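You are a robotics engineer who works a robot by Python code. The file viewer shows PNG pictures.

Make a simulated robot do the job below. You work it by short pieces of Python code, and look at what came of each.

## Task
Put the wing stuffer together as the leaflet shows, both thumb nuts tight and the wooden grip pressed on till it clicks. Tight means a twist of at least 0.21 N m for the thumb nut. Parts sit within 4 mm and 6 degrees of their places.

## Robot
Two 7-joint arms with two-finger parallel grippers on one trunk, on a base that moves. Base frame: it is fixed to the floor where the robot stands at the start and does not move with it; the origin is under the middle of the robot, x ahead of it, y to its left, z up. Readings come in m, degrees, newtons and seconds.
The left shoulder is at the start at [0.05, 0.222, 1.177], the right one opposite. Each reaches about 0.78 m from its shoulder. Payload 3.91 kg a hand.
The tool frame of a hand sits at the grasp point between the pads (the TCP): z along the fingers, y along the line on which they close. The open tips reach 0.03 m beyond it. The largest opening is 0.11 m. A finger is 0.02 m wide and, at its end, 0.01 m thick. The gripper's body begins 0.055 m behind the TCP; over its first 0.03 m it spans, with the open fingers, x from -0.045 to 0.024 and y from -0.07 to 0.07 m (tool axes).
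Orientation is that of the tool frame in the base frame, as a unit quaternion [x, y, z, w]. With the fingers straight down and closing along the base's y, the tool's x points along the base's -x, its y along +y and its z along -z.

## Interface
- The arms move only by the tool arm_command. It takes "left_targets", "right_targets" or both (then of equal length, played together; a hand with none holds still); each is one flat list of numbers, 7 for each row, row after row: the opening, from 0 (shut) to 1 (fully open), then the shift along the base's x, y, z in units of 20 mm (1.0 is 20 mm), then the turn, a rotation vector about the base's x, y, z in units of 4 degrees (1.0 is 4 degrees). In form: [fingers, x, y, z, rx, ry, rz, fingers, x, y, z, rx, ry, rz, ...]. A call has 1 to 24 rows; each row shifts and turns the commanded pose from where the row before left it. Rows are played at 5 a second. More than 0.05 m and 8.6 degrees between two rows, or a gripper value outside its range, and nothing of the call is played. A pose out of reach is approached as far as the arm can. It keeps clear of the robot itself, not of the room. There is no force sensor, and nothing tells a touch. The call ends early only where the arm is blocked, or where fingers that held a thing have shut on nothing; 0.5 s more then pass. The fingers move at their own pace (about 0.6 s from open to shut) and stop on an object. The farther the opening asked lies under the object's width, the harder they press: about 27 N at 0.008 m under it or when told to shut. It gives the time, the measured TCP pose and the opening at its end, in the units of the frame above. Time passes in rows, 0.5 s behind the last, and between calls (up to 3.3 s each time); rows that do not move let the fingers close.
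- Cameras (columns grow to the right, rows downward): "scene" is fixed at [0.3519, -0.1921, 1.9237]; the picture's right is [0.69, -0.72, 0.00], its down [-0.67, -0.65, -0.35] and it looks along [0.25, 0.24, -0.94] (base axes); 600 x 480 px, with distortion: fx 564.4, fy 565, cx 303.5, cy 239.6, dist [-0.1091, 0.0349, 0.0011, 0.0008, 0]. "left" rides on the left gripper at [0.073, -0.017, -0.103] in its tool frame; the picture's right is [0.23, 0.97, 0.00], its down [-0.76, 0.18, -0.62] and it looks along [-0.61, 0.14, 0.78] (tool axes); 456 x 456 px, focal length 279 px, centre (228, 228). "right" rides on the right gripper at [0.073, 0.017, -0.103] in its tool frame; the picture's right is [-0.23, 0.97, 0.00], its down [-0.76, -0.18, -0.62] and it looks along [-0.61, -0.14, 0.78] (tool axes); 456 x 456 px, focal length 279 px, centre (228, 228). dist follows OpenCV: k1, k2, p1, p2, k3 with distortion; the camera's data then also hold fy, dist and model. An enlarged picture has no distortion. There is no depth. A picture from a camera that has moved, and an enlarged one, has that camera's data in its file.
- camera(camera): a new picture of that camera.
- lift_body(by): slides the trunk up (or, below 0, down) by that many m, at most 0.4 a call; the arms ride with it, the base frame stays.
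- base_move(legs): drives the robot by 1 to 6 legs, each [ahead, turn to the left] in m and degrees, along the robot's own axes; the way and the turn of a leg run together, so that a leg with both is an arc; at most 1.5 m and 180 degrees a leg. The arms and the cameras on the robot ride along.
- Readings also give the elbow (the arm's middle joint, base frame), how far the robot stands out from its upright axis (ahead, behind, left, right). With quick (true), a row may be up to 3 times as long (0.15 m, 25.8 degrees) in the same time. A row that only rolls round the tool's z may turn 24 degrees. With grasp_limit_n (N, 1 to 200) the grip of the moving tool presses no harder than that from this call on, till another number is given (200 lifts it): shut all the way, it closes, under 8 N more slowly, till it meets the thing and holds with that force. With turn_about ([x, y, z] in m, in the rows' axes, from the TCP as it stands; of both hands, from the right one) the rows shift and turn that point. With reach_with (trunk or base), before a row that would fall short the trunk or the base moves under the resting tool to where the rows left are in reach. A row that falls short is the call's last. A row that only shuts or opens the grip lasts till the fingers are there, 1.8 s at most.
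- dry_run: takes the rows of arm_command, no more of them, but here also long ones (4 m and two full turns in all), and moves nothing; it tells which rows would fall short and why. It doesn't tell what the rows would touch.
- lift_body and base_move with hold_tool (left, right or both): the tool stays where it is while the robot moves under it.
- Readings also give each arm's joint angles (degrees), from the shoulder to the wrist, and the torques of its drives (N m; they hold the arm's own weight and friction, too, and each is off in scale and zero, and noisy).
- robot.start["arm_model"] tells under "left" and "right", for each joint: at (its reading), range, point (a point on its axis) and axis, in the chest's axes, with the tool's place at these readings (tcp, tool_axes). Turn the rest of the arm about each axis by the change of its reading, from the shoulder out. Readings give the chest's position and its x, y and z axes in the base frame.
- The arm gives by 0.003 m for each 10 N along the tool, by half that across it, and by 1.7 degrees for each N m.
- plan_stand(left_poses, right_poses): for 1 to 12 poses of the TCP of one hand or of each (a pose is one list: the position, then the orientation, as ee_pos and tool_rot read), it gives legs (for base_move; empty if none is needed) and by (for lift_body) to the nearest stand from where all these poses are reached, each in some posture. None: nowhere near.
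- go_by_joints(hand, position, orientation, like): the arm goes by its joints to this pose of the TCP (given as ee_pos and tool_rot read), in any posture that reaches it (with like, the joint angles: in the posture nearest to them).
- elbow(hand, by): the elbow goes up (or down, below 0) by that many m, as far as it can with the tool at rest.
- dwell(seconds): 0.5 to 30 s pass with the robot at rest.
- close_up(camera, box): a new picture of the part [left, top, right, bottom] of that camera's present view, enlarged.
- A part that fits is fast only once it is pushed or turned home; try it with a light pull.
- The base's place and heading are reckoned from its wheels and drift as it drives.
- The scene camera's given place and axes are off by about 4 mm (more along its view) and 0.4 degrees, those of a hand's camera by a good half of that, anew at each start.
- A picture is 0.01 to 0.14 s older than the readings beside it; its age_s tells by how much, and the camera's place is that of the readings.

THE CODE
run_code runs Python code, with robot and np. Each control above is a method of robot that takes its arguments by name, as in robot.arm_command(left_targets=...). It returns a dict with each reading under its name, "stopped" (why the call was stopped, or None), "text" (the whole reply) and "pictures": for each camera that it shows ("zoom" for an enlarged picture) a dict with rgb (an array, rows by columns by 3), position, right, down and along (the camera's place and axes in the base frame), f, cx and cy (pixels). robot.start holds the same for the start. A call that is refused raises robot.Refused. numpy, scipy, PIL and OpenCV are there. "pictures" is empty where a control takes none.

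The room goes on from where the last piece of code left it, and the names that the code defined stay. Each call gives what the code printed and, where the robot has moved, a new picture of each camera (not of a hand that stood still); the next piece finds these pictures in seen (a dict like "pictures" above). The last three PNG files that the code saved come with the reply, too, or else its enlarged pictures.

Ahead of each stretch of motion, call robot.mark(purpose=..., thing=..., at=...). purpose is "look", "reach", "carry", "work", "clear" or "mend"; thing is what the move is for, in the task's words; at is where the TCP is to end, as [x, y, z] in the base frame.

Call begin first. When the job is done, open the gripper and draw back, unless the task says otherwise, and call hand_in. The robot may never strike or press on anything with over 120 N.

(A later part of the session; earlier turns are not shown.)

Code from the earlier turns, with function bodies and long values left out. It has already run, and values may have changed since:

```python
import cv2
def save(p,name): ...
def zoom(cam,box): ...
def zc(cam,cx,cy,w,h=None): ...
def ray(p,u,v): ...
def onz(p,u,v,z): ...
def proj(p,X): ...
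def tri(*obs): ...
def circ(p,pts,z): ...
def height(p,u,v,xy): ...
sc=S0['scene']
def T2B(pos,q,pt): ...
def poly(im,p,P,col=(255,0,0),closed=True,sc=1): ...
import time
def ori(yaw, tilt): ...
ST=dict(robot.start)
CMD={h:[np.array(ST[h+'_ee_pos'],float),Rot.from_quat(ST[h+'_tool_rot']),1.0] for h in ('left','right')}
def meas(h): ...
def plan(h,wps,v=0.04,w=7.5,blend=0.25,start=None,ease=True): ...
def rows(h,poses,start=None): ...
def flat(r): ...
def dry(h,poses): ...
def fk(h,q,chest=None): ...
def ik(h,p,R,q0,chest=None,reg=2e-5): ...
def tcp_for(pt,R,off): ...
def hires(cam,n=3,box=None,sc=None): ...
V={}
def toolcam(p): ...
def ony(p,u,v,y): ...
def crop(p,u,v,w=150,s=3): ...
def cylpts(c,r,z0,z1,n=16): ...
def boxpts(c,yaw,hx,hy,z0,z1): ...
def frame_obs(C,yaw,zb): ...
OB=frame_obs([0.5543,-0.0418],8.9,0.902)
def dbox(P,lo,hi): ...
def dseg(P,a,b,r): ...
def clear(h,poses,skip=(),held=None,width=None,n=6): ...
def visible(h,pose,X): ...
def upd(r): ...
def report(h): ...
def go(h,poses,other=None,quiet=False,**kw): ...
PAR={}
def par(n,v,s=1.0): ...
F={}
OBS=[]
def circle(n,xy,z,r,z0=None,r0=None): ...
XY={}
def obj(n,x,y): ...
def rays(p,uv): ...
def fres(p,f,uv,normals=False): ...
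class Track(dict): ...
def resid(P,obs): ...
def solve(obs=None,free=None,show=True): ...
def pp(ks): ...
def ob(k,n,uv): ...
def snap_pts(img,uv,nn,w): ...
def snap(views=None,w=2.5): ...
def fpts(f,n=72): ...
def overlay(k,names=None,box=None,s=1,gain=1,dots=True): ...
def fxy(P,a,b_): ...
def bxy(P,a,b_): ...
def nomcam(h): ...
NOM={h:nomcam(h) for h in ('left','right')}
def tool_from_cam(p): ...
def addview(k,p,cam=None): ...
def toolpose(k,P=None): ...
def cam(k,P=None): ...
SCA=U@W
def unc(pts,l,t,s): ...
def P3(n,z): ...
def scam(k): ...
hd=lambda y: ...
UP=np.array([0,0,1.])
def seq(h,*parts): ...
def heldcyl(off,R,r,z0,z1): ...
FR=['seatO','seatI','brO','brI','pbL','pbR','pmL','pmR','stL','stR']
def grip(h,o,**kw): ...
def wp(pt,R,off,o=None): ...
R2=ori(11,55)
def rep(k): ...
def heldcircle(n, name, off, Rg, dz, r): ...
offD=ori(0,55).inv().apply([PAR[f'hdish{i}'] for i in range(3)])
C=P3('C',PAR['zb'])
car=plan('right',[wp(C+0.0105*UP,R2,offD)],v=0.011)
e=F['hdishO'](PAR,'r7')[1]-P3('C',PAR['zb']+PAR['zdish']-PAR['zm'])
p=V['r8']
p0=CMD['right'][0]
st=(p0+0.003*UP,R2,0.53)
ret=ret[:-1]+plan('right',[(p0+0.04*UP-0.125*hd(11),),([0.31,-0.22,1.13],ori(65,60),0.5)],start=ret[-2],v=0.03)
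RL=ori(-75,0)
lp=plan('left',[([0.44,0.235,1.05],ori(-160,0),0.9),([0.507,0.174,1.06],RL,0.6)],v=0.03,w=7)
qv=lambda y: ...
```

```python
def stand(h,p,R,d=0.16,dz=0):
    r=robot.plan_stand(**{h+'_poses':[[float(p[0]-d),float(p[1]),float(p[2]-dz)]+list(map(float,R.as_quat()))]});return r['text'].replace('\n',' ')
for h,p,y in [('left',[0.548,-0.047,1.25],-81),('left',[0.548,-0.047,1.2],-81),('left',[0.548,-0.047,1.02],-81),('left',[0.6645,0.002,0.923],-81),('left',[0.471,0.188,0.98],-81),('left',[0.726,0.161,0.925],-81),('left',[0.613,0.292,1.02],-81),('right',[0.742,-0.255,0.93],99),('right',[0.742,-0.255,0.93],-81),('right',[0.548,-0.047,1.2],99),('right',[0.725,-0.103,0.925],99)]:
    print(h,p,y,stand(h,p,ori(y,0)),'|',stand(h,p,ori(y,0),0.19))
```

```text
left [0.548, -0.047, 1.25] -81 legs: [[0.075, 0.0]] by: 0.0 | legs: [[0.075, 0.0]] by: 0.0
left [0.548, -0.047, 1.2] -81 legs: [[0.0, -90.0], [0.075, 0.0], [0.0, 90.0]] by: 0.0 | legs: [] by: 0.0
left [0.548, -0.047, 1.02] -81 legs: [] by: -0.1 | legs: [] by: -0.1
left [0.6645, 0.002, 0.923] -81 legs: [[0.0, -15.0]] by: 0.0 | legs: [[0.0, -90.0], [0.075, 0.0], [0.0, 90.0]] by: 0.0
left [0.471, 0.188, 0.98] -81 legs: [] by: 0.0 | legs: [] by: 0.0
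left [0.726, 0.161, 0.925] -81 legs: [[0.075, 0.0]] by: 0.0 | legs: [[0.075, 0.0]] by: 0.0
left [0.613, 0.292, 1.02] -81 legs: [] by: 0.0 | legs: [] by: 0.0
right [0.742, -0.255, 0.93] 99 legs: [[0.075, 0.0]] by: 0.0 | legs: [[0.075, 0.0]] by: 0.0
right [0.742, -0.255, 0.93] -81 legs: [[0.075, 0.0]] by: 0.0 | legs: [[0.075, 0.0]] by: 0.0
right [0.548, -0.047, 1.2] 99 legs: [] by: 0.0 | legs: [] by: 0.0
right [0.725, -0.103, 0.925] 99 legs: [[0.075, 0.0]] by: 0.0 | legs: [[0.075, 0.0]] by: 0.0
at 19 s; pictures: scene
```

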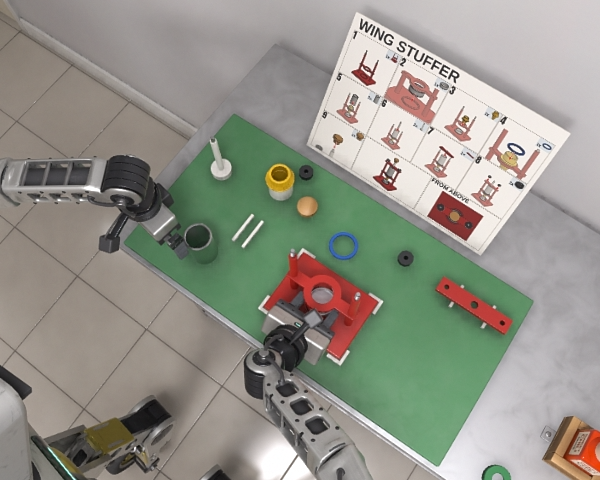

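```python
ret=plan('right',[(p0+0.007*UP-0.02*hd(11),),(p0+0.015*UP-0.075*hd(11),)],start=st,v=0.018,ease=True)
ret=ret[:-1]+plan('right',[([0.435,-0.085,0.97],ori(22,55)),([0.40,-0.17,1.04],ori(55,57)),([0.32,-0.23,1.13],ori(72,60),0.5)],start=ret[-2],v=0.03)
print(len(ret),clear('right',[st]+ret),clear('right',ret[5:]));print(dry('right',[st]+ret))
def dry1(h,*poses): return dry(h,[(np.array(p,float),R,0.5) for p,R in poses])
D=np.array([0.17,0,0])
print(dry1('left',(lp[-1][0],RL),([0.726,0.161,0.925]-D,RL)))
print(dry1('right',([0.742,-0.255,0.93]-D,ori(99,0)),([0.725,-0.103,0.925]-D,ori(99,0))))
ql=np.array([77,54,-71,106.8,-94.9,100.2,-20]);ch=[0.17,0,1.177]
for p in [[0.548,-0.047,1.25],[0.548,-0.047,1.02],[0.6645,0.002,0.923],[0.726,0.161,0.925],[0.471,0.188,0.98],[0.471,0.188,1.15]]:
    q,e=ik('left',p,ori(-81,0),ql,ch);print(p,np.round(q),round(e,4),fk('left',q,ch)[2][3])
```

```text
17 [((0.0028, 1), ('dish', 'finger')), ((0.0057, 0), ('postR', 'finger')), ((0.0065, 0), ('plate', 'finger')), ((0.008, 0), ('postL', 'finger')), ((0.013, 0), ('bridge', 'body')), ((0.0164, 0), ('bridge', 'finger'))] [((0.0241, 0), ('plate', 'finger')), ((0.0485, 0), ('bridge', 'finger')), ((0.0497, 0), ('dish', 'finger')), ((0.0528, 0), ('postR', 'finger')), ((0.0641, 0), ('postL', 'finger')), ((0.0941, 0), ('bridge', 'body'))]
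right hand would fall short: row 13, 14, 15, 16, 17, 18 (row 13: joint 3, 7 at its end (1 is at the shoulder); short by 0.011 m and 3.0 degrees; another posture of the arm reaches the last pose; with reach_with the robot looks for a place from which the rows are in reach)
every row is in reach
right hand would fall short: row 1, 2 (row 1: joint 7 at its end (1 is at the shoulder); short by 0.109 m and 53.0 degrees; another posture of the arm reaches the last pose; with reach_with the robot looks for a place from which the rows are in reach)
[0.548, -0.047, 1.25] [116.   0. -71.  71. -70. 115.  -1.] 0.0 [0.4854 0.2041 1.312 ]
[0.548, -0.047, 1.02] [ 83.   6. -77.  95. -96. 103.   7.] 0.0 [0.5166 0.2329 1.1467]
[0.6645, 0.002, 0.923] [  76.    8.  -81.   71. -105.   92.  -20.] 0.0 [0.5092 0.2453 1.1078]
[0.726, 0.161, 0.925] [  77.   25.  -78.   66. -103.   90.  -41.] 0.0 [0.4917 0.3297 1.1172]
[0.471, 0.188, 0.98] [ 73.  57. -73. 137. -95.  98.  -3.] 0.0 [0.3906 0.4623 1.1296]
[0.471, 0.188, 1.15] [ 99.  51. -62. 126. -63. 114.   1.] 0.0 [0.4164 0.4432 1.2166]
at 19 s; pictures: scene
```

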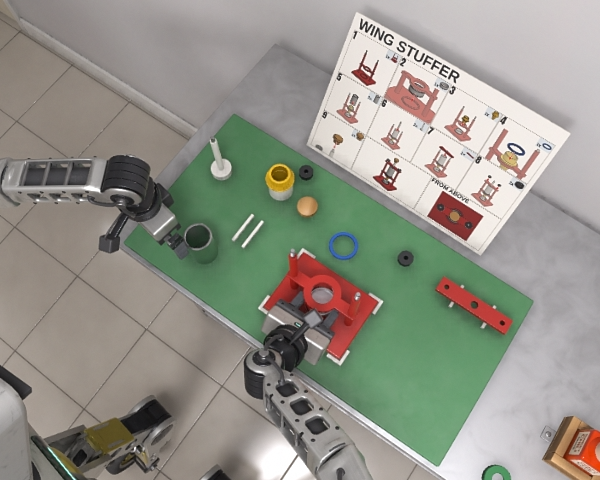

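```python
ret0=plan('right',[(p0+0.007*UP-0.02*hd(11),),(p0+0.015*UP-0.075*hd(11),),([0.43,-0.09,0.99],ori(20,55))],start=st,v=0.02)
print(len(ret0),clear('right',ret0[3:]),dry('right',[st]+ret0))
q=np.array(ST['right_joint angles'])
for p,R,o in ret0: q,e=ik('right',p,R,q)
print(q)
Rp=ori(72,60);pk=np.array([0.32,-0.23,1.13])
for like in ([80,50,-80,120,-20,70,-70],[90,60,-90,130,0,70,-70]):
    q2,e=ik('right',pk,Rp,np.array(like,float));print(q2,e)
    path=[]
    for t in np.linspace(0,1,9):
        a,R,pts=fk('right',q+(q2-q)*t);path.append((a,R,0.5));print('   ',a,R.apply([0,0,1]),pts[3])
    print(clear('right',path))
```

```text
8 [((0.0183, 0), ('plate', 'finger')), ((0.0348, 0), ('dish', 'finger')), ((0.0411, 0), ('postR', 'finger')), ((0.0425, 0), ('bridge', 'finger')), ((0.0463, 0), ('postL', 'finger')), ((0.0775, 0), ('bridge', 'body'))] every row is in reach
[ 107.1814   39.2171 -127.4377  135.3089   17.5209  -62.1861  -74.0392]
[ 83.8575 100.3439 -73.4476 130.9015 -37.861   53.9885 -53.242 ] 9.7041327287667e-06
    [ 0.43 -0.09  0.99] [ 0.7698  0.2802 -0.5736] [ 0.282  -0.3971  1.2364]
    [ 0.4353 -0.0647  1.0276] [ 0.7338  0.5043 -0.4553] [ 0.2605 -0.4267  1.2203]
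    [ 0.4353 -0.057   1.0717] [ 0.6788  0.6692 -0.3022] [ 0.2342 -0.4529  1.2059]
    [ 0.4281 -0.0648  1.1127] [ 0.6021  0.7814 -0.1638] [ 0.2037 -0.4754  1.194 ]
    [ 0.4136 -0.0839  1.1433] [ 0.5106  0.8561 -0.0795] [ 0.1696 -0.4937  1.185 ]
    [ 0.3936 -0.1106  1.1592] [ 0.4194  0.9049 -0.0732] [ 0.1328 -0.5074  1.1795]
    [ 0.3706 -0.1432  1.16  ] [ 0.3451  0.9263 -0.1511] [ 0.094  -0.516   1.1777]
    [ 0.3463 -0.1824  1.1483] [ 0.2965  0.906  -0.3022] [ 0.0544 -0.5194  1.18  ]
    [ 0.32 -0.23  1.13] [ 0.2676  0.8237 -0.5   ] [ 0.0148 -0.5174  1.1863]
[((0.0513, 1), ('bridge', 'finger')), ((0.0648, 0), ('plate', 'finger')), ((0.073, 1), ('postR', 'finger')), ((0.0863, 2), ('postL', 'finger')), ((0.0924, 0), ('dish', 'finger')), ((0.1074, 2), ('postR', 'body'))]
[ 91.5841 100.0246 -80.3581 130.9004 -39.2707  54.888  -51.8562] 1.0909816986155473e-05
    [ 0.43 -0.09  0.99] [ 0.7698  0.2802 -0.5736] [ 0.282  -0.3971  1.2364]
    [ 0.4364 -0.0665  1.0287] [ 0.737   0.5006 -0.4542] [ 0.2598 -0.4266  1.2236]
    [ 0.4363 -0.059   1.073 ] [ 0.6811  0.6659 -0.3045] [ 0.2333 -0.4528  1.2117]
    [ 0.4282 -0.066   1.1139] [ 0.6006  0.7809 -0.1715] [ 0.2031 -0.4752  1.201 ]
    [ 0.4126 -0.0839  1.1442] [ 0.5047  0.8583 -0.0925] [ 0.1695 -0.4935  1.1921]
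    [ 0.392  -0.1096  1.16  ] [ 0.4105  0.9075 -0.0896] [ 0.1333 -0.5071  1.1852]
    [ 0.3691 -0.142   1.1606] [ 0.3359  0.927  -0.1669] [ 0.0951 -0.5158  1.1807]
    [ 0.3454 -0.1817  1.1488] [ 0.2902  0.9046 -0.3123] [ 0.0558 -0.5194  1.1787]
    [ 0.32 -0.23  1.13] [ 0.2676  0.8237 -0.5   ] [ 0.0161 -0.5177  1.1794]
[((0.0519, 1), ('bridge', 'finger')), ((0.0648, 0), ('plate', 'finger')), ((0.0714, 1), ('postR', 'finger')), ((0.0873, 2), ('postL', 'finger')), ((0.0924, 0), ('dish', 'finger')), ((0.1074, 2), ('postR', 'body'))]
at 19 s; pictures: scene
```

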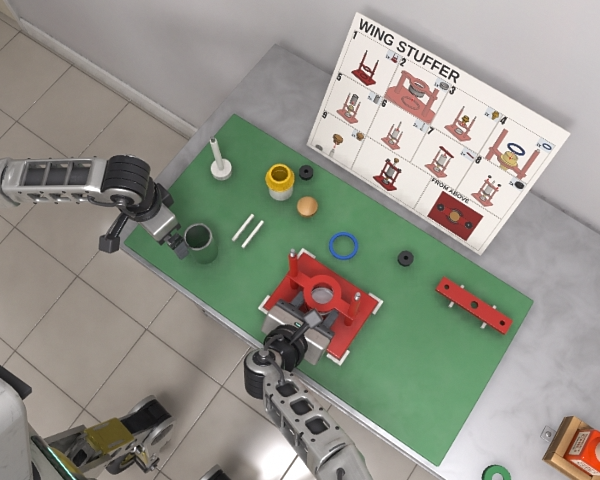

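```python
robot.mark(purpose='clear',thing='steel dish',at=[0.32,-0.23,1.13])
r=go('right',[(p0+0.002*UP,R2,0.53),(p0+0.003*UP,R2,0.53)])
assert ST['right_opening']>0.056
r=go('right',ret0)
z=zc('scene',322,300,90);addview('Zt',z,'scene');circle('dishS','C','zdishS','rdish',PAR['zb']+0.0175)
save(overlay('Zt',['dishS'],s=1.5),'a.png')
```

```text
right t 19.6 pos [ 0.535  -0.0501  0.9412] err mm [ 0.8 -0.2  0.4] rot err [ 0.23 -0.01 -0.01] open 0.0587 
  q [96.9, 22.6, -123.2, 106.5, 22.2, -59.0, -71.5] tq [12.9, -0.03, 7.8, 0.69, -0.65, -0.1, -0.01] chest [-0.001, 0.0011, 1.1768] elbow [0.3286, -0.3193, 1.2001]
right t 21.6 pos [ 0.4292 -0.0898  0.9894] err mm [-0.8  0.2 -0.6] rot err [-0.03  0.1  -0.27] open 0.0587 
  q [107.2, 38.3, -127.4, 135.6, 17.7, -63.2, -73.2] tq [9.36, -1.64, 7.52, 1.38, -0.56, -0.14, 0.05] chest [0.0007, -0.0006, 1.1743] elbow [0.2854, -0.393, 1.2327]
at 22 s; pictures: scene, right, a.png
```

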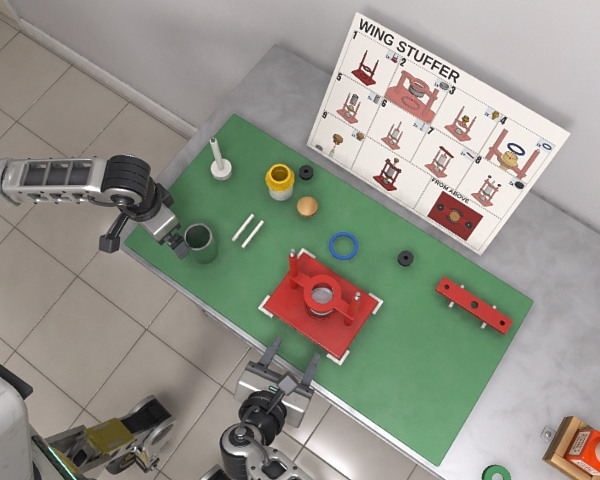

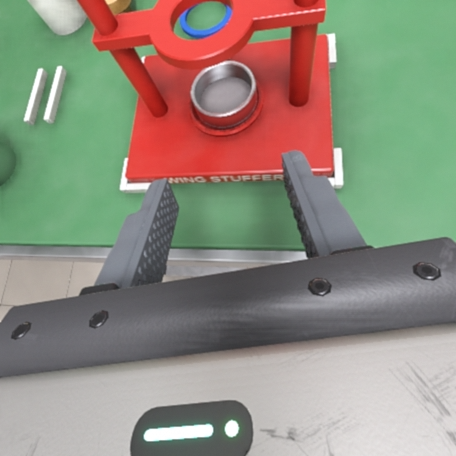

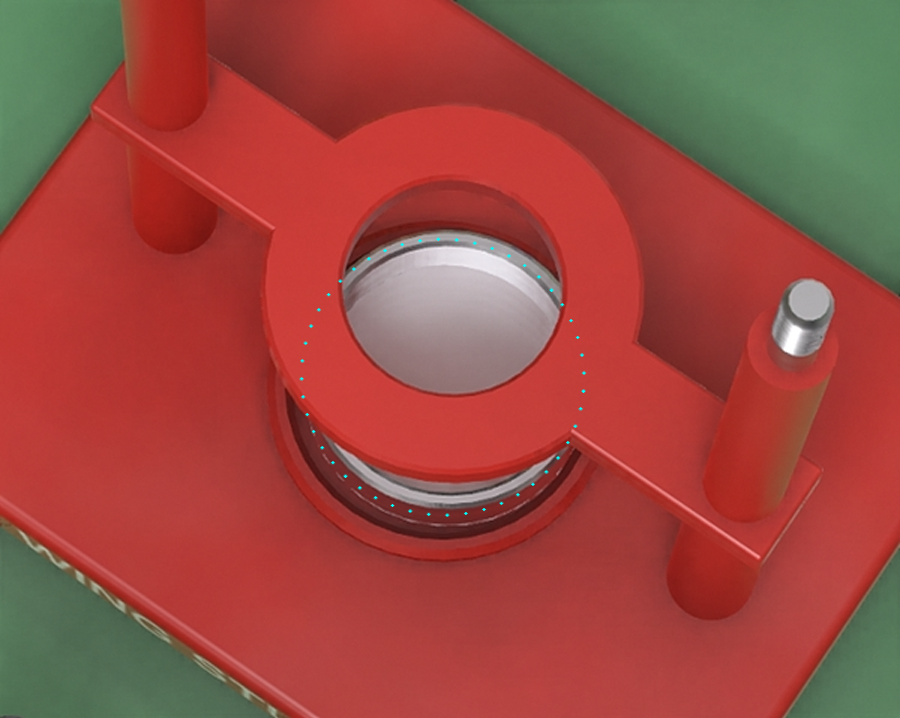

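```python
addview('r9',hires('right',box=(0,0,456,230),sc=4))
save(overlay('r9',['dishS','eFar','eL','eR']+FR,(400,0,1400,760),1.4),'a.png')
```

```text
at 22 s; pictures: a.png
```

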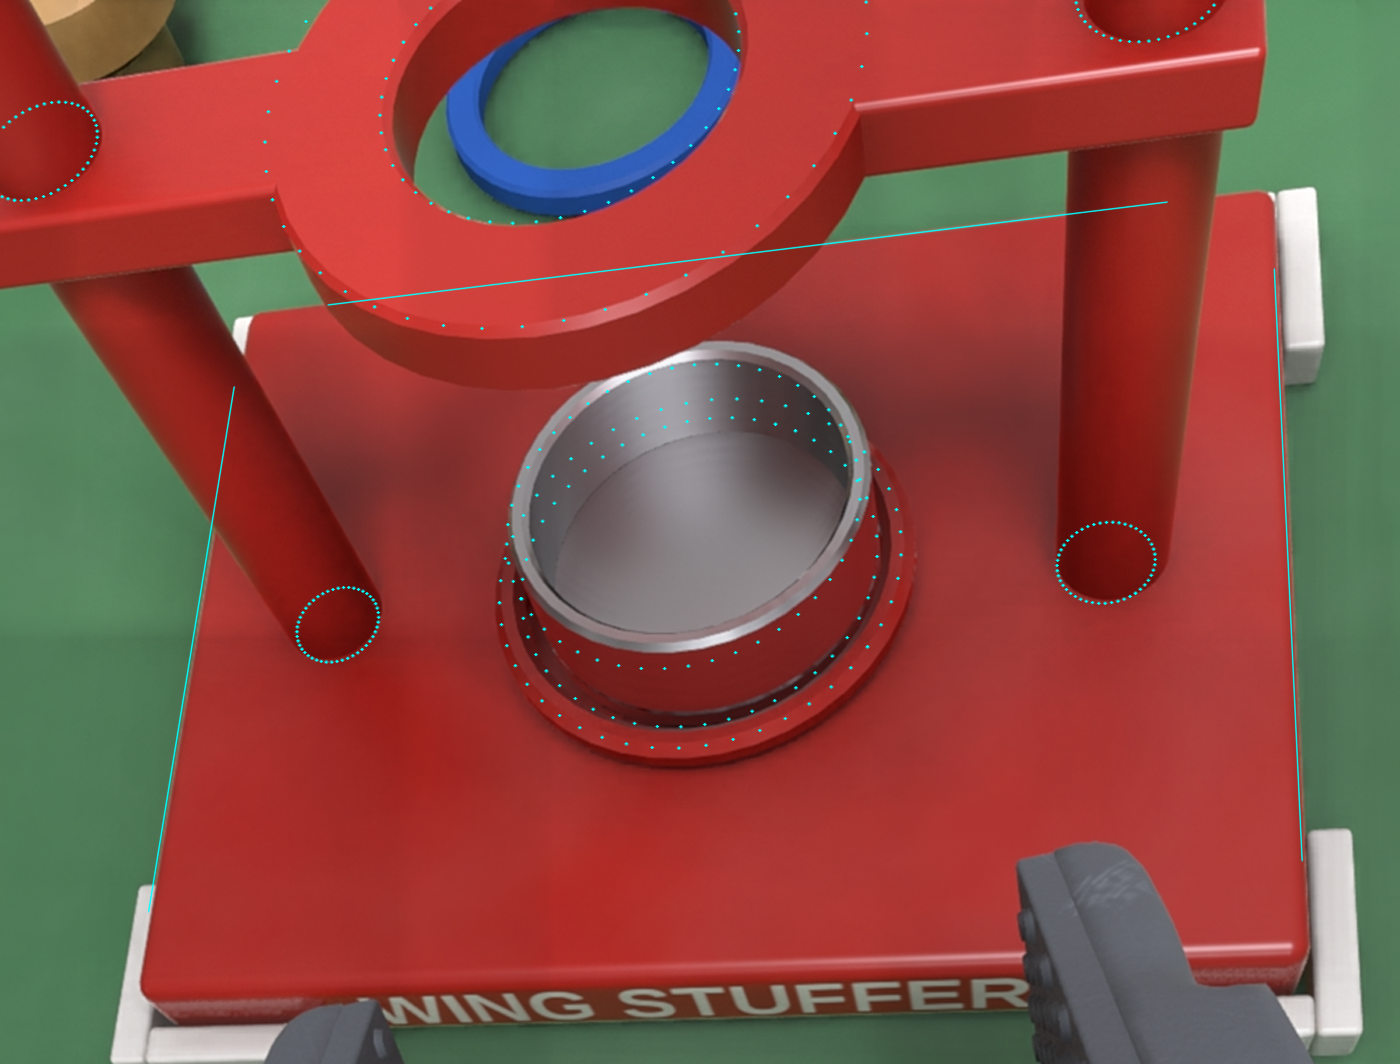

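```python
def freecircle(n,c,r):
    for i,v in enumerate(c): par(f'{n}_{i}',v)
    par(n+'_a',0,0.3);par(n+'_b',0,0.3)
    F[n]=lambda P,k=None:('c',np.array([P[f'{n}_{i}'] for i in range(3)]),P[r] if isinstance(r,str) else r,cv2.Rodrigues(np.array([P[n+'_a'],P[n+'_b'],0.]))[0])
freecircle('dS',P3('C',0.927),'rdish')
U9=lambda pts:unc(pts,400,0,1.4)
ob('r9','dS',U9([(720,341),(810,363),(871,460),(820,578),(668,652),(560,620),(511,520),(555,415)]))
ob('Zt','dS',unc([(440,230),(375,247),(520,252),(440,507),(370,488),(510,490)],0,0,1.5))
ob('r9','eFar',U9([(880,235),(1040,215)]));ob('r9','eL',U9([(200,590),(165,820)]));ob('r9','eR',U9([(1288,450),(1304,780)]));ob('r9','pbL',U9([(335,660),(375,632)]));ob('r9','pbR',U9([(1107,602),(1150,586),(1068,586)]));ob('r9','brI',U9([(520,226),(640,193),(440,211)]));ob('r9','pmR',U9([(1140,39),(1200,22)]))
snap(['r9','Zt'],2);ks=solve(show=False);pp(['Cx','Cy','zb','zseat','zdish','zm','alpha']+[k for k in ks if k.startswith('dS')]);rep('r9')
print([np.round(x,1) for x in resid(PAR,[o for o in OBS if o[1]=='dS'])])
save(overlay('r9',['dS'],(730,220,1080,570),3,1.4),'a.png');save(overlay('r4',['seatO','seatI'],(60,150,360,430),3,1.3),'b.png');save(overlay('r6',['seatO','seatI'],(520,280,850,520),3,1.3),'c.png')
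```

```text
Cx=548.4(0.3)  Cy=-46.8(0.3)  zb=907.2(0.5)  zseat=913.0(0.7)  zdish=911.5(0.6)  zm=894.0(0.5)  alpha=476.8(145.2)  dS_0=549.9(0.4)  dS_1=-47.1(0.3)  dS_2=926.8(0.6)  dS_a=-15.8(11.3)  dS_b=-24.0(10.0)
r9 true-cmd [-0.8  1.2 -1.5] true-read [-0.   1.  -0.9] true-cam [ 0.3 -0.3  1.1]
[array([-1.2,  0.8,  3.3, -0.1,  0.3,  0.2, -0.8,  1.2]), array([-0.7,  1.4, -0.2, -0.2,  0.7, -3.1])]
at 22 s; pictures: a.png, b.png, c.png
```

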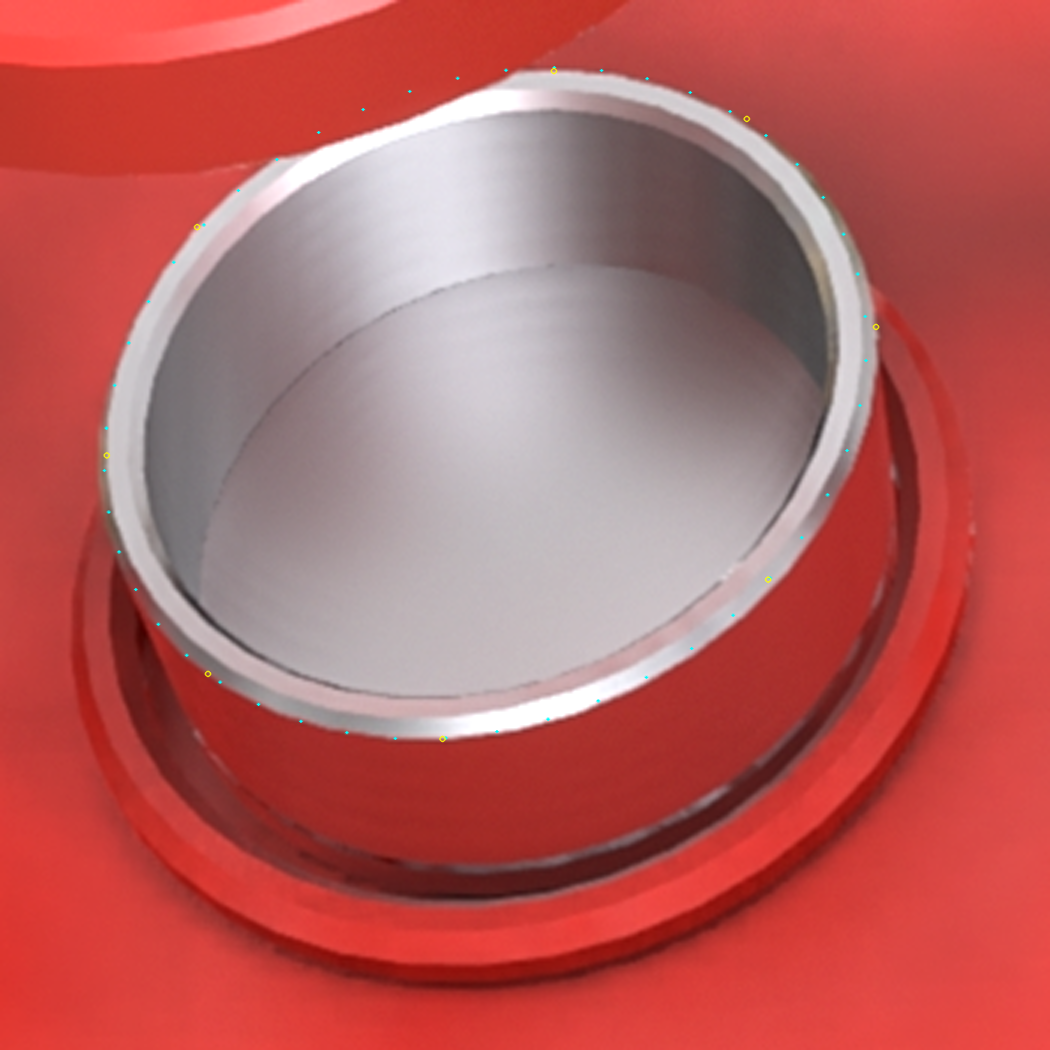

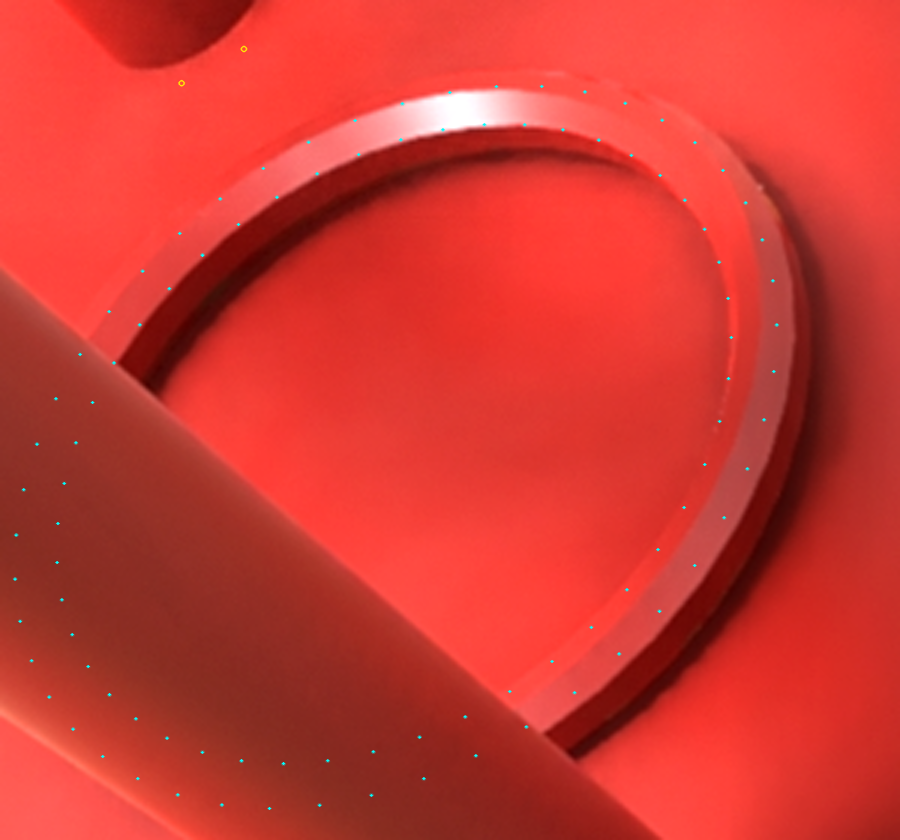

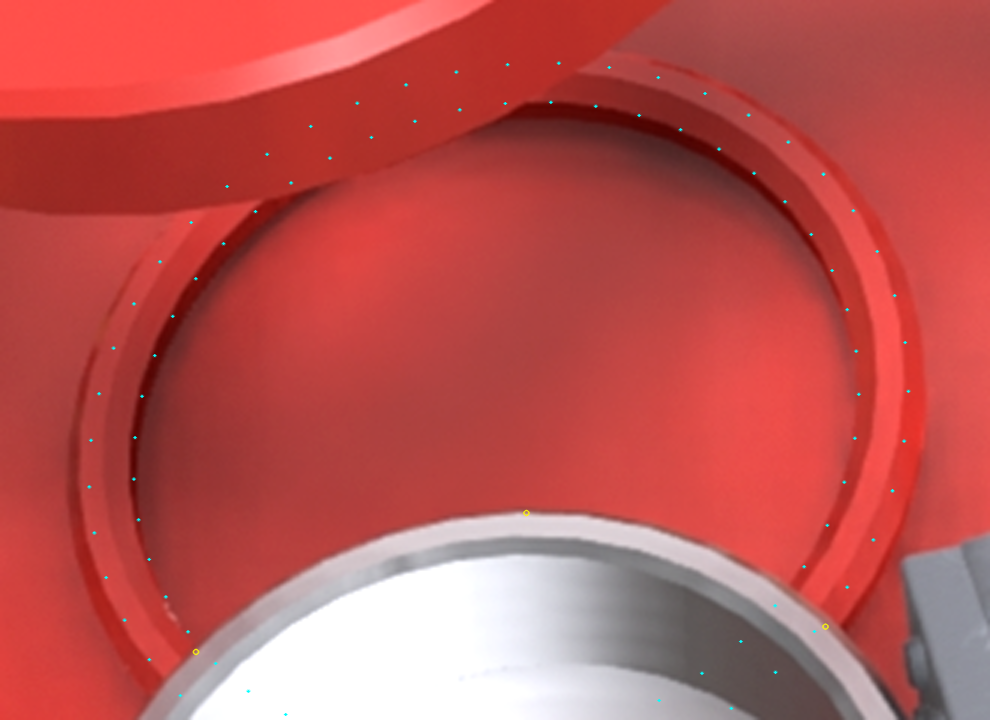

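```python
def silline(xy,r,z0,z1,side):
    def f(P,k):
        c=XY[xy](P);o=cam(k,P)['position'];d=o[:2]-c;L=np.linalg.norm(d);d=d/L;R=P[r] if isinstance(r,str) else r;ca=R/L
        t=c+R*(ca*d+side*np.sqrt(max(1-ca*ca,0))*np.array([-d[1],d[0]]));return ('l',np.r_[t,z0],np.r_[t,z1])
    return f
for s_ in 'LR':
    for sd in (1,-1): F[f'sil{s_}{sd}']=silline('P'+s_,'rpost',0.91,1.08,sd)
def auto(k,n,rng=None,w=5,N=10,thr=1.5):
    # circles: rng = angles in degrees, 0 = the side facing the camera; lines: rng = fractions
    p=cam(k);f=F[n](PAR,k)
    if f[0]=='l':
        t=np.concatenate([np.linspace(a,b,N) for a,b in rng or [(0,1)]]);X=f[1]+t[:,None]*(f[2]-f[1])
    else:
        d=f[3].T@(p['position']-f[1]);a=np.arctan2(d[1],d[0])+np.radians(np.concatenate([np.linspace(a,b,N) for a,b in rng or [(0,360-360/N)]]))
        X=f[1]+f[2]*(np.outer(np.cos(a),f[3][:,0])+np.outer(np.sin(a),f[3][:,1]))
    uv=proj(p,X);H,W=p['rgb'].shape[:2];uv=uv[(uv[:,0]>8)&(uv[:,0]<W-8)&(uv[:,1]>8)&(uv[:,1]<H-8)]
    if len(uv)<2: return
    u,s=snap_pts(p['rgb'],uv,fres(p,f,uv,True),w);u=u[s>thr]
    if len(u)>=2: ob(k,n,u)
PAR['rpost']=0.0078;PAR['zb']=0.909
for k in ['r1','r3','r4','r6','r9','Zfr2']:
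    auto(k,'pbR',[(-70,70)],6)
    for sd in (1,-1): auto(k,f'silR{sd}',[(0.03,0.17)],6,5)
for k in ['r3','r4','r6','r9','Zfr1']:
    auto(k,'pbL',[(-70,70)],6)
    for sd in (1,-1): auto(k,f'silL{sd}',[(0.03,0.17)],6,5)
auto('r7','pbR',[(-20,60)],6)
for k in ['r1','r6','r7','r9','Zfr2']: auto(k,'pmR',[(-60,60)],6)
for k in ['r1','r6','r7','Zfr1']: auto(k,'pmL',[(-60,60)],6)
par('ze',0.907)
F['eFar']=lambda P,k=None:('l',np.r_[fxy(P,P['hx'],-.07),P['ze']],np.r_[fxy(P,P['hx'],.07),P['ze']])
F['eL']=lambda P,k=None:('l',np.r_[fxy(P,-.05,P['hy']),P['ze']],np.r_[fxy(P,.05,P['hy']),P['ze']])
F['eR']=lambda P,k=None:('l',np.r_[fxy(P,-.05,-P['hy']),P['ze']],np.r_[fxy(P,.05,-P['hy']),P['ze']])
t0=time.time();ks=solve();print(time.time()-t0);pp(['Cx','Cy','yaw','ps','rpost','zb','ze','zbr','zst','zseat','zdish','zm','alpha']+[k for k in ks if k.startswith('dS')])
def tile(items,w=110,s=3,gain=1.4,cols=4):
    ims=[]
    for k,n in items:
        ns=n if isinstance(n,list) else [n];u=proj(cam(k),F[ns[0]](PAR,k)[1]);H,W=V[k]['rgb'].shape[:2]
        l=int(np.clip(u[0]-w/2,0,W-w));t=int(np.clip(u[1]-w/2,0,H-w));ims.append(overlay(k,ns,(l,t,l+w,t+w),s,gain))
    while len(ims)%cols and len(ims)>cols: ims.append(ims[0]*0)
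    return np.vstack([np.hstack(ims[i:i+cols]) for i in range(0,len(ims),cols)])
save(tile([(k,'pbR') for k in ['r3','r4','r6','r9']]+[(k,'pbL') for k in ['r3','r4','r6','r9']]),'a.png')
```

```text
rms [('Ze', 'dishO', 1.9), ('r1', 'dishO', 1.3), ('Zfr2', 'brI', 2.7), ('Zfr2', 'brO', 3.7), ('r1', 'brI', 4.2), ('r1', 'brO', 3.4), ('Zfr2', 'seatO', 2.0), ('r2', 'nutRh', 1.3), ('r2', 'ringOb', 1.3), ('r2', 'ringI', 1.3), ('r3', 'dish2O', 2.2), ('r3', 'eL', 1.2), ('r3', 'ringOb', 1.5), ('r3', 'ringI', 2.2), ('r4', 'dish2O', 1.8), ('r4', 'eFar', 2.3), ('r6', 'brI', 4.9), ('r6', 'eR', 2.0), ('r6', 'pmR', 5.0), ('r7', 'pmR', 3.9), ('r7', 'brI', 1.2), ('r7', 'brO', 3.3), ('r9', 'eL', 2.1), ('r9', 'brI', 2.9), ('r3', 'pbR', 1.7), ('Zfr2', 'silR1', 1.5), ('Zfr1', 'silL1', 3.7), ('Zfr1', 'silL-1', 1.4), ('r1', 'pmR', 1.6), ('Zfr2', 'pmR', 3.7), ('r6', 'pmL', 3.2), ('Zfr1', 'pmL', 3.4)]
11.68080186843872
Cx=548.3(0.3)  Cy=-46.6(0.3)  yaw=154.5(0.9)  ps=60.2(0.1)  rpost=7.8(0.0)  zb=909.4(0.5)  ze=908.2(0.5)  zbr=988.4(0.5)  zst=1108.4(0.9)  zseat=912.5(0.7)  zdish=911.6(0.6)  zm=894.4(0.5)  alpha=556.6(139.1)  dS_0=549.2(0.4)  dS_1=-47.2(0.3)  dS_2=927.9(0.6)  dS_a=-15.9(11.5)  dS_b=-21.0(9.4)
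at 22 s; pictures: a.png
```

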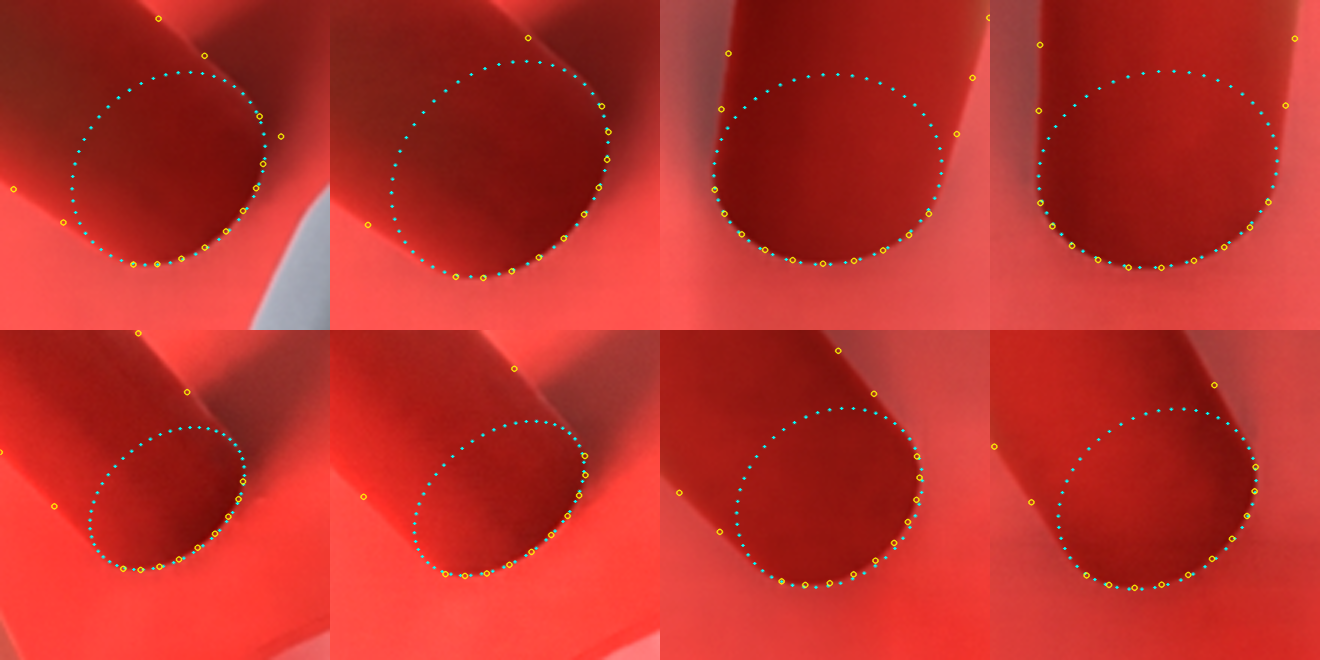

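```python
def gj(h,p,R,like=None):
    r=robot.go_by_joints(hand=h,position=list(map(float,p)),orientation=list(map(float,R.as_quat())),**({'like':list(map(float,like))} if like is not None else {}));upd(r);CMD[h]=[np.array(p,float),R,CMD[h][2]]
    print(r['stopped']);report(h);return r
r=gj('right',pk,Rp,[84,100,-73,131,-38,54,-53])
lp=plan('left',[([0.427,0.245,1.035],ori(180,0),1.0),([0.50,0.18,1.07],RL,0.6)],v=0.025,w=7.5)
print(len(lp),clear('left',lp));print(dry('left',lp))
```

```text
None
right t 24.7 pos [ 0.3207 -0.2302  1.1292] err mm [ 0.7 -0.2 -0.8] rot err [-0.08  0.23 -0.11] open 0.0587 
  q [81.1, 100.8, -71.0, 131.3, -37.4, 53.6, -53.4] tq [3.03, 0.01, 7.85, -0.39, 0.45, -0.26, 0.05] chest [-0.0001, 0.0007, 1.1775] elbow [0.012, -0.5169, 1.191]
17 [((0.0051, 0), ('barrel', 'finger')), ((0.0867, 0), ('barrel', 'body')), ((0.0867, 0), ('barrel', 'bump')), ((0.0957, 15), ('postL', 'cam')), ((0.1095, 16), ('plunger', 'finger')), ((0.1134, 0), ('rests', 'finger'))]
every row is in reach
at 25 s; pictures: scene, right
```

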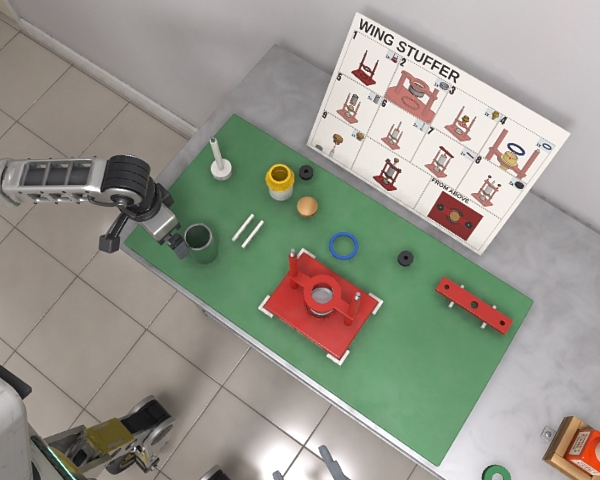

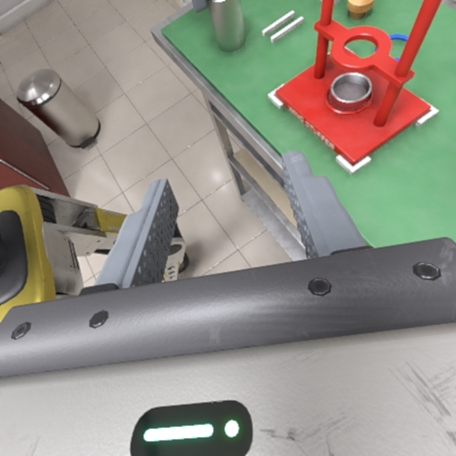

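```python
p=seen['right']
for uv in [(55,290),(35,195),(186,262)]: print(uv,[ony(p,*uv,y) for y in (-0.1,0,0.1)])
robot.mark(purpose='reach',thing='yellow nozzle',at=[0.667,0.174,0.98])
r=go('left',lp)
addview('l1',hires('left',box=(0,0,456,300)));p=V['l1'];print(p['dp'],np.degrees(p['dr']))
save(overlay('l1',['brlO','brlB','tA','tB','tC','tD']),'a.png')
```

```text
(55, 290) [array([ 0.0521, -0.1   ,  0.8997]), array([-0.0911,  0.    ,  0.7152]), array([-0.2344,  0.1   ,  0.5308])]
(35, 195) [array([ 0.18  , -0.1   ,  1.0677]), array([0.1051, 0.    , 0.9731]), array([0.0303, 0.1   , 0.8785])]
(186, 262) [array([ 0.2101, -0.1   ,  0.7635]), array([0.1513, 0.    , 0.5062]), array([0.0925, 0.1   , 0.2489])]
left t 28.6 pos [0.4999 0.1798 1.0702] err mm [-0.1 -0.2  0.2] rot err [0.14 0.18 0.37] open 0.0677 
  q [92.6, 35.6, -77.9, 84.5, -89.1, 104.0, -25.4] tq [11.31, -0.34, 6.49, 0.46, -0.03, -0.05, 0.01] chest [0.0016, 0.0002, 1.1739] elbow [0.3045, 0.3804, 1.1888]
[ 0.0011  0.0012 -0.0009] [-0.0471  0.0101 -0.0822]
at 29 s; pictures: scene, left, a.png
```

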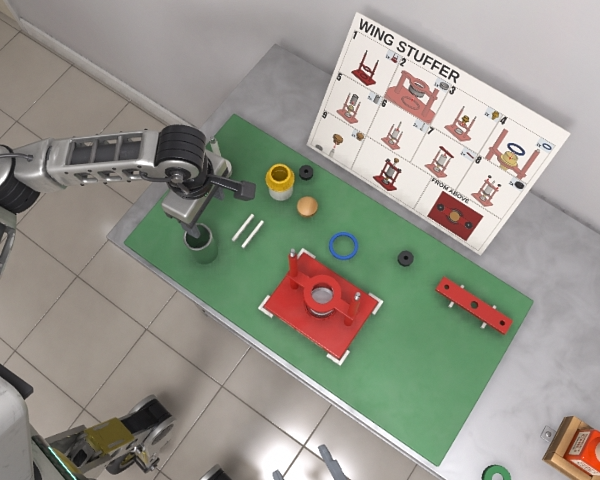

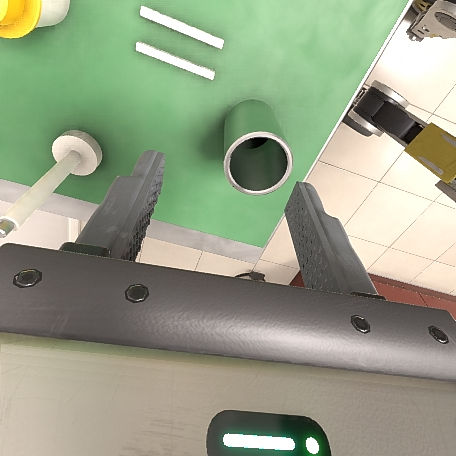

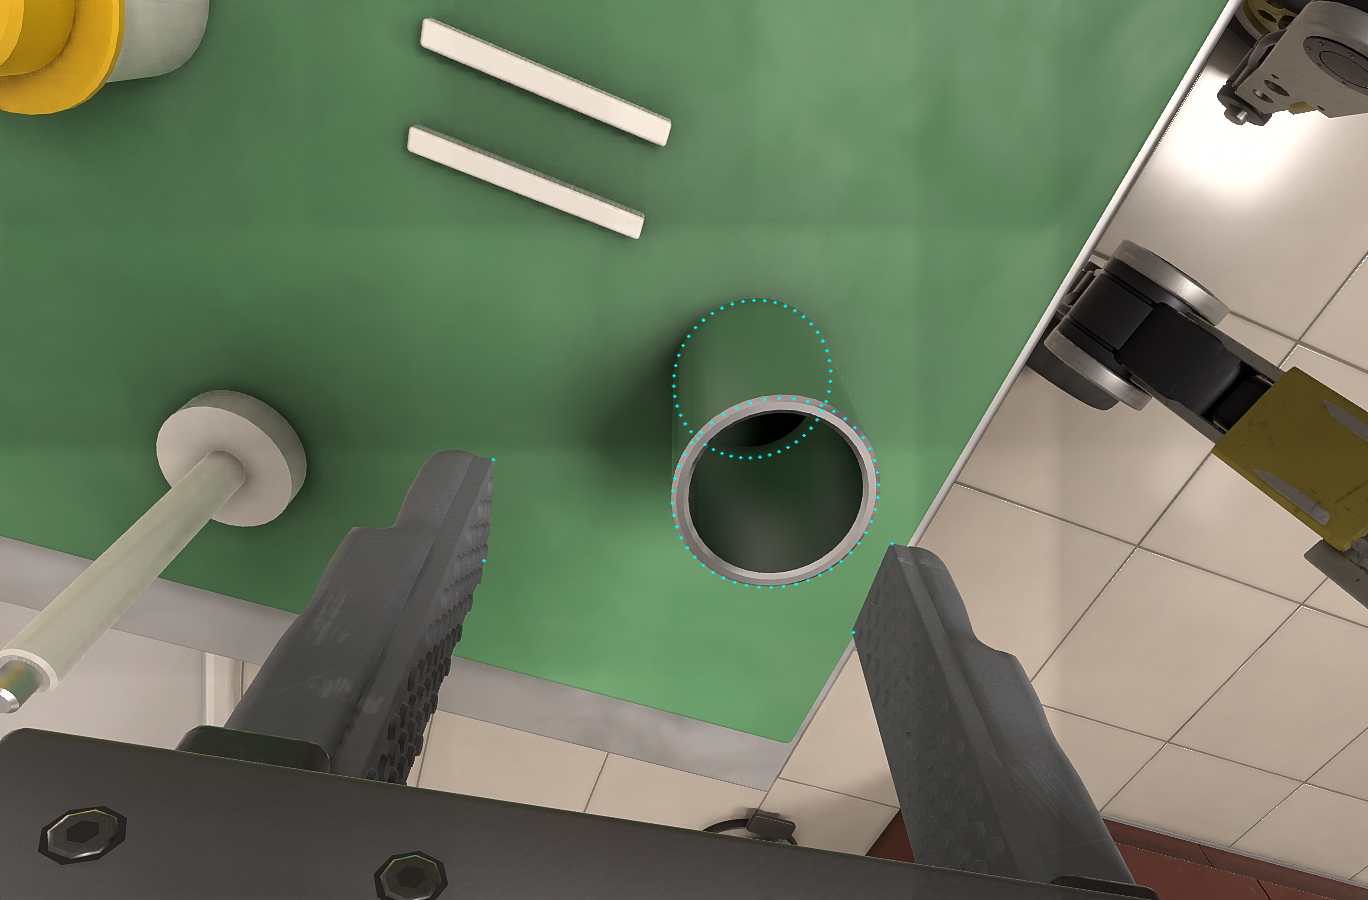

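```python
r=robot.base_move(legs=[[0.17,0.0]]);upd(r);print(r['text'])
for k in V: V[k]['ep']=0
for h in CMD:
    CMD[h][0]=CMD[h][0]+[0.17,0,0];report(h)
par('Ex',0,0.006);par('Ey',0,0.006);par('Ea',0,0.015)
def Etf(P):
    c,s=np.cos(P['Ea']),np.sin(P['Ea']);R=np.array([[c,-s,0],[s,c,0],[0,0,1]]);o=np.array([0.55,0,0]);return R,o-R@o+[P['Ex'],P['Ey'],0]
def toolpose(k,P=None):
    P=P or PAR;k=V[k]['pose'];p=V[k]
    a,R=p['tcp']+P['alpha']*p['dp']+[P[f'{k}_t{i}'] for i in range(3)],cv2.Rodrigues(P['alpha']*p['dr']+[P[f'{k}_r{i}'] for i in range(3)])[0]@p['Rm']
    if p.get('ep')==0: E,t=Etf(P);a,R=E@a+t,E@R
    return a,R
def cam(k,P=None):
    P=P or PAR;p=V[k];c=p['cam']
    if c=='scene': E,t=Etf(P);o=E@p['position']+t;A=E@SCA
    else: a,R=toolpose(k,P);o=a+R@NOM[c][0];A=R@NOM[c][1]
    q=dict(p);q['position']=o+A@[P[f'{c}t{i}'] for i in range(3)];A=A@cv2.Rodrigues(np.array([P[f'{c}r{i}'] for i in range(3)]))[0];q['right'],q['down'],q['along']=A.T;return q
obj('noz',0.6666,0.1744);circle('nozT','noz','znoz','rnoz',0.967,0.0208);circle('nozF','noz','zfl','rfl',0.948,0.028);circle('cupB','noz','zm','rcup',None,0.024);circle('nozI','noz','znozI','rnozI',0.965,0.016)
obj('nutL',0.7259,0.1609);circle('nutLh','nutL','znut','rnuth')
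obj('plu',0.6133,0.2921);circle('pluB','plu','zm','rplu',None,0.0213);circle('pluD','plu','zplu','rplu',0.909);circle('pluS','plu','zrod','rrod',1.0175,0.0066);circle('pluP','plu','zpin','rpin',1.028,0.003)
obj('grp',0.6709,0.105);circle('grpT','grp','zgrp','rgrp',0.922,0.02)
addview('l2',hires('left',box=(0,0,456,300)));addview('r10',hires('right',box=(0,0,456,300)))
save(overlay('l2',['brlO','brlB','nozT','nozF','nozI','cupB','nutLh','pluB','pluD','pluS','pluP','grpT']),'a.png');save(overlay('r10',['brlO','brlB','ringO','ringI','nutRh','barL','dS','eFar','eL','eR']+FR),'b.png')
```

```text
t: 30.3
left_ee_pos: [0.6705, 0.1783, 1.0687]
left_tool_rot: [0.793, -0.61, -0.002, 0.0]
left_opening: 0.0677
left_joint angles: [92.6, 35.6, -77.9, 84.6, -89.1, 103.9, -25.5]
left_joint torques: [11.21, 0.06, 6.75, 0.16, -0.03, -0.01, -0.01]
left_elbow: [0.4716, 0.3778, 1.1939]
right_ee_pos: [0.4878, -0.2305, 1.1307]
right_tool_rot: [0.702, 0.506, 0.405, -0.294]
right_opening: 0.0587
right_joint angles: [81.4, 100.6, -70.7, 131.3, -37.4, 53.8, -53.0]
right_joint torques: [2.96, 0.87, 7.29, -0.05, 0.53, -0.33, -0.01]
right_elbow: [0.1806, -0.5183, 1.1869]
trunk travel left (down, up): [-0.417, 0.066]
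robot x, y, heading: [0.1723, -0.0009, -0.4]
stands out: [0.561, 0.293, 0.448, 0.581]
chest position: [0.1688, -0.0007, 1.174]
chest axes: [[1.0, -0.006, -0.0003], [0.006, 1.0, 0.0], [0.0003, 0.0, 1.0]]
left t 30.3 pos [0.6705 0.1783 1.0687] err mm [ 0.5 -1.7 -1.3] rot err [ 0.14  0.18 -0.14] open 0.0677 
  q [92.6, 35.6, -77.9, 84.6, -89.1, 103.9, -25.5] tq [11.21, 0.06, 6.75, 0.16, -0.03, -0.01, -0.01] chest [0.1688, -0.0007, 1.174] elbow [0.4716, 0.3778, 1.1939]
right t 30.3 pos [ 0.4878 -0.2305  1.1307] err mm [-2.2 -0.5  0.7] rot err [ 0.13  0.13 -0.34] open 0.0587 
  q [81.4, 100.6, -70.7, 131.3, -37.4, 53.8, -53.0] tq [2.96, 0.87, 7.29, -0.05, 0.53, -0.33, -0.01] chest [0.1688, -0.0007, 1.174] elbow [0.1806, -0.5183, 1.1869]
at 30 s; pictures: scene, right, left, a.png, b.png
```

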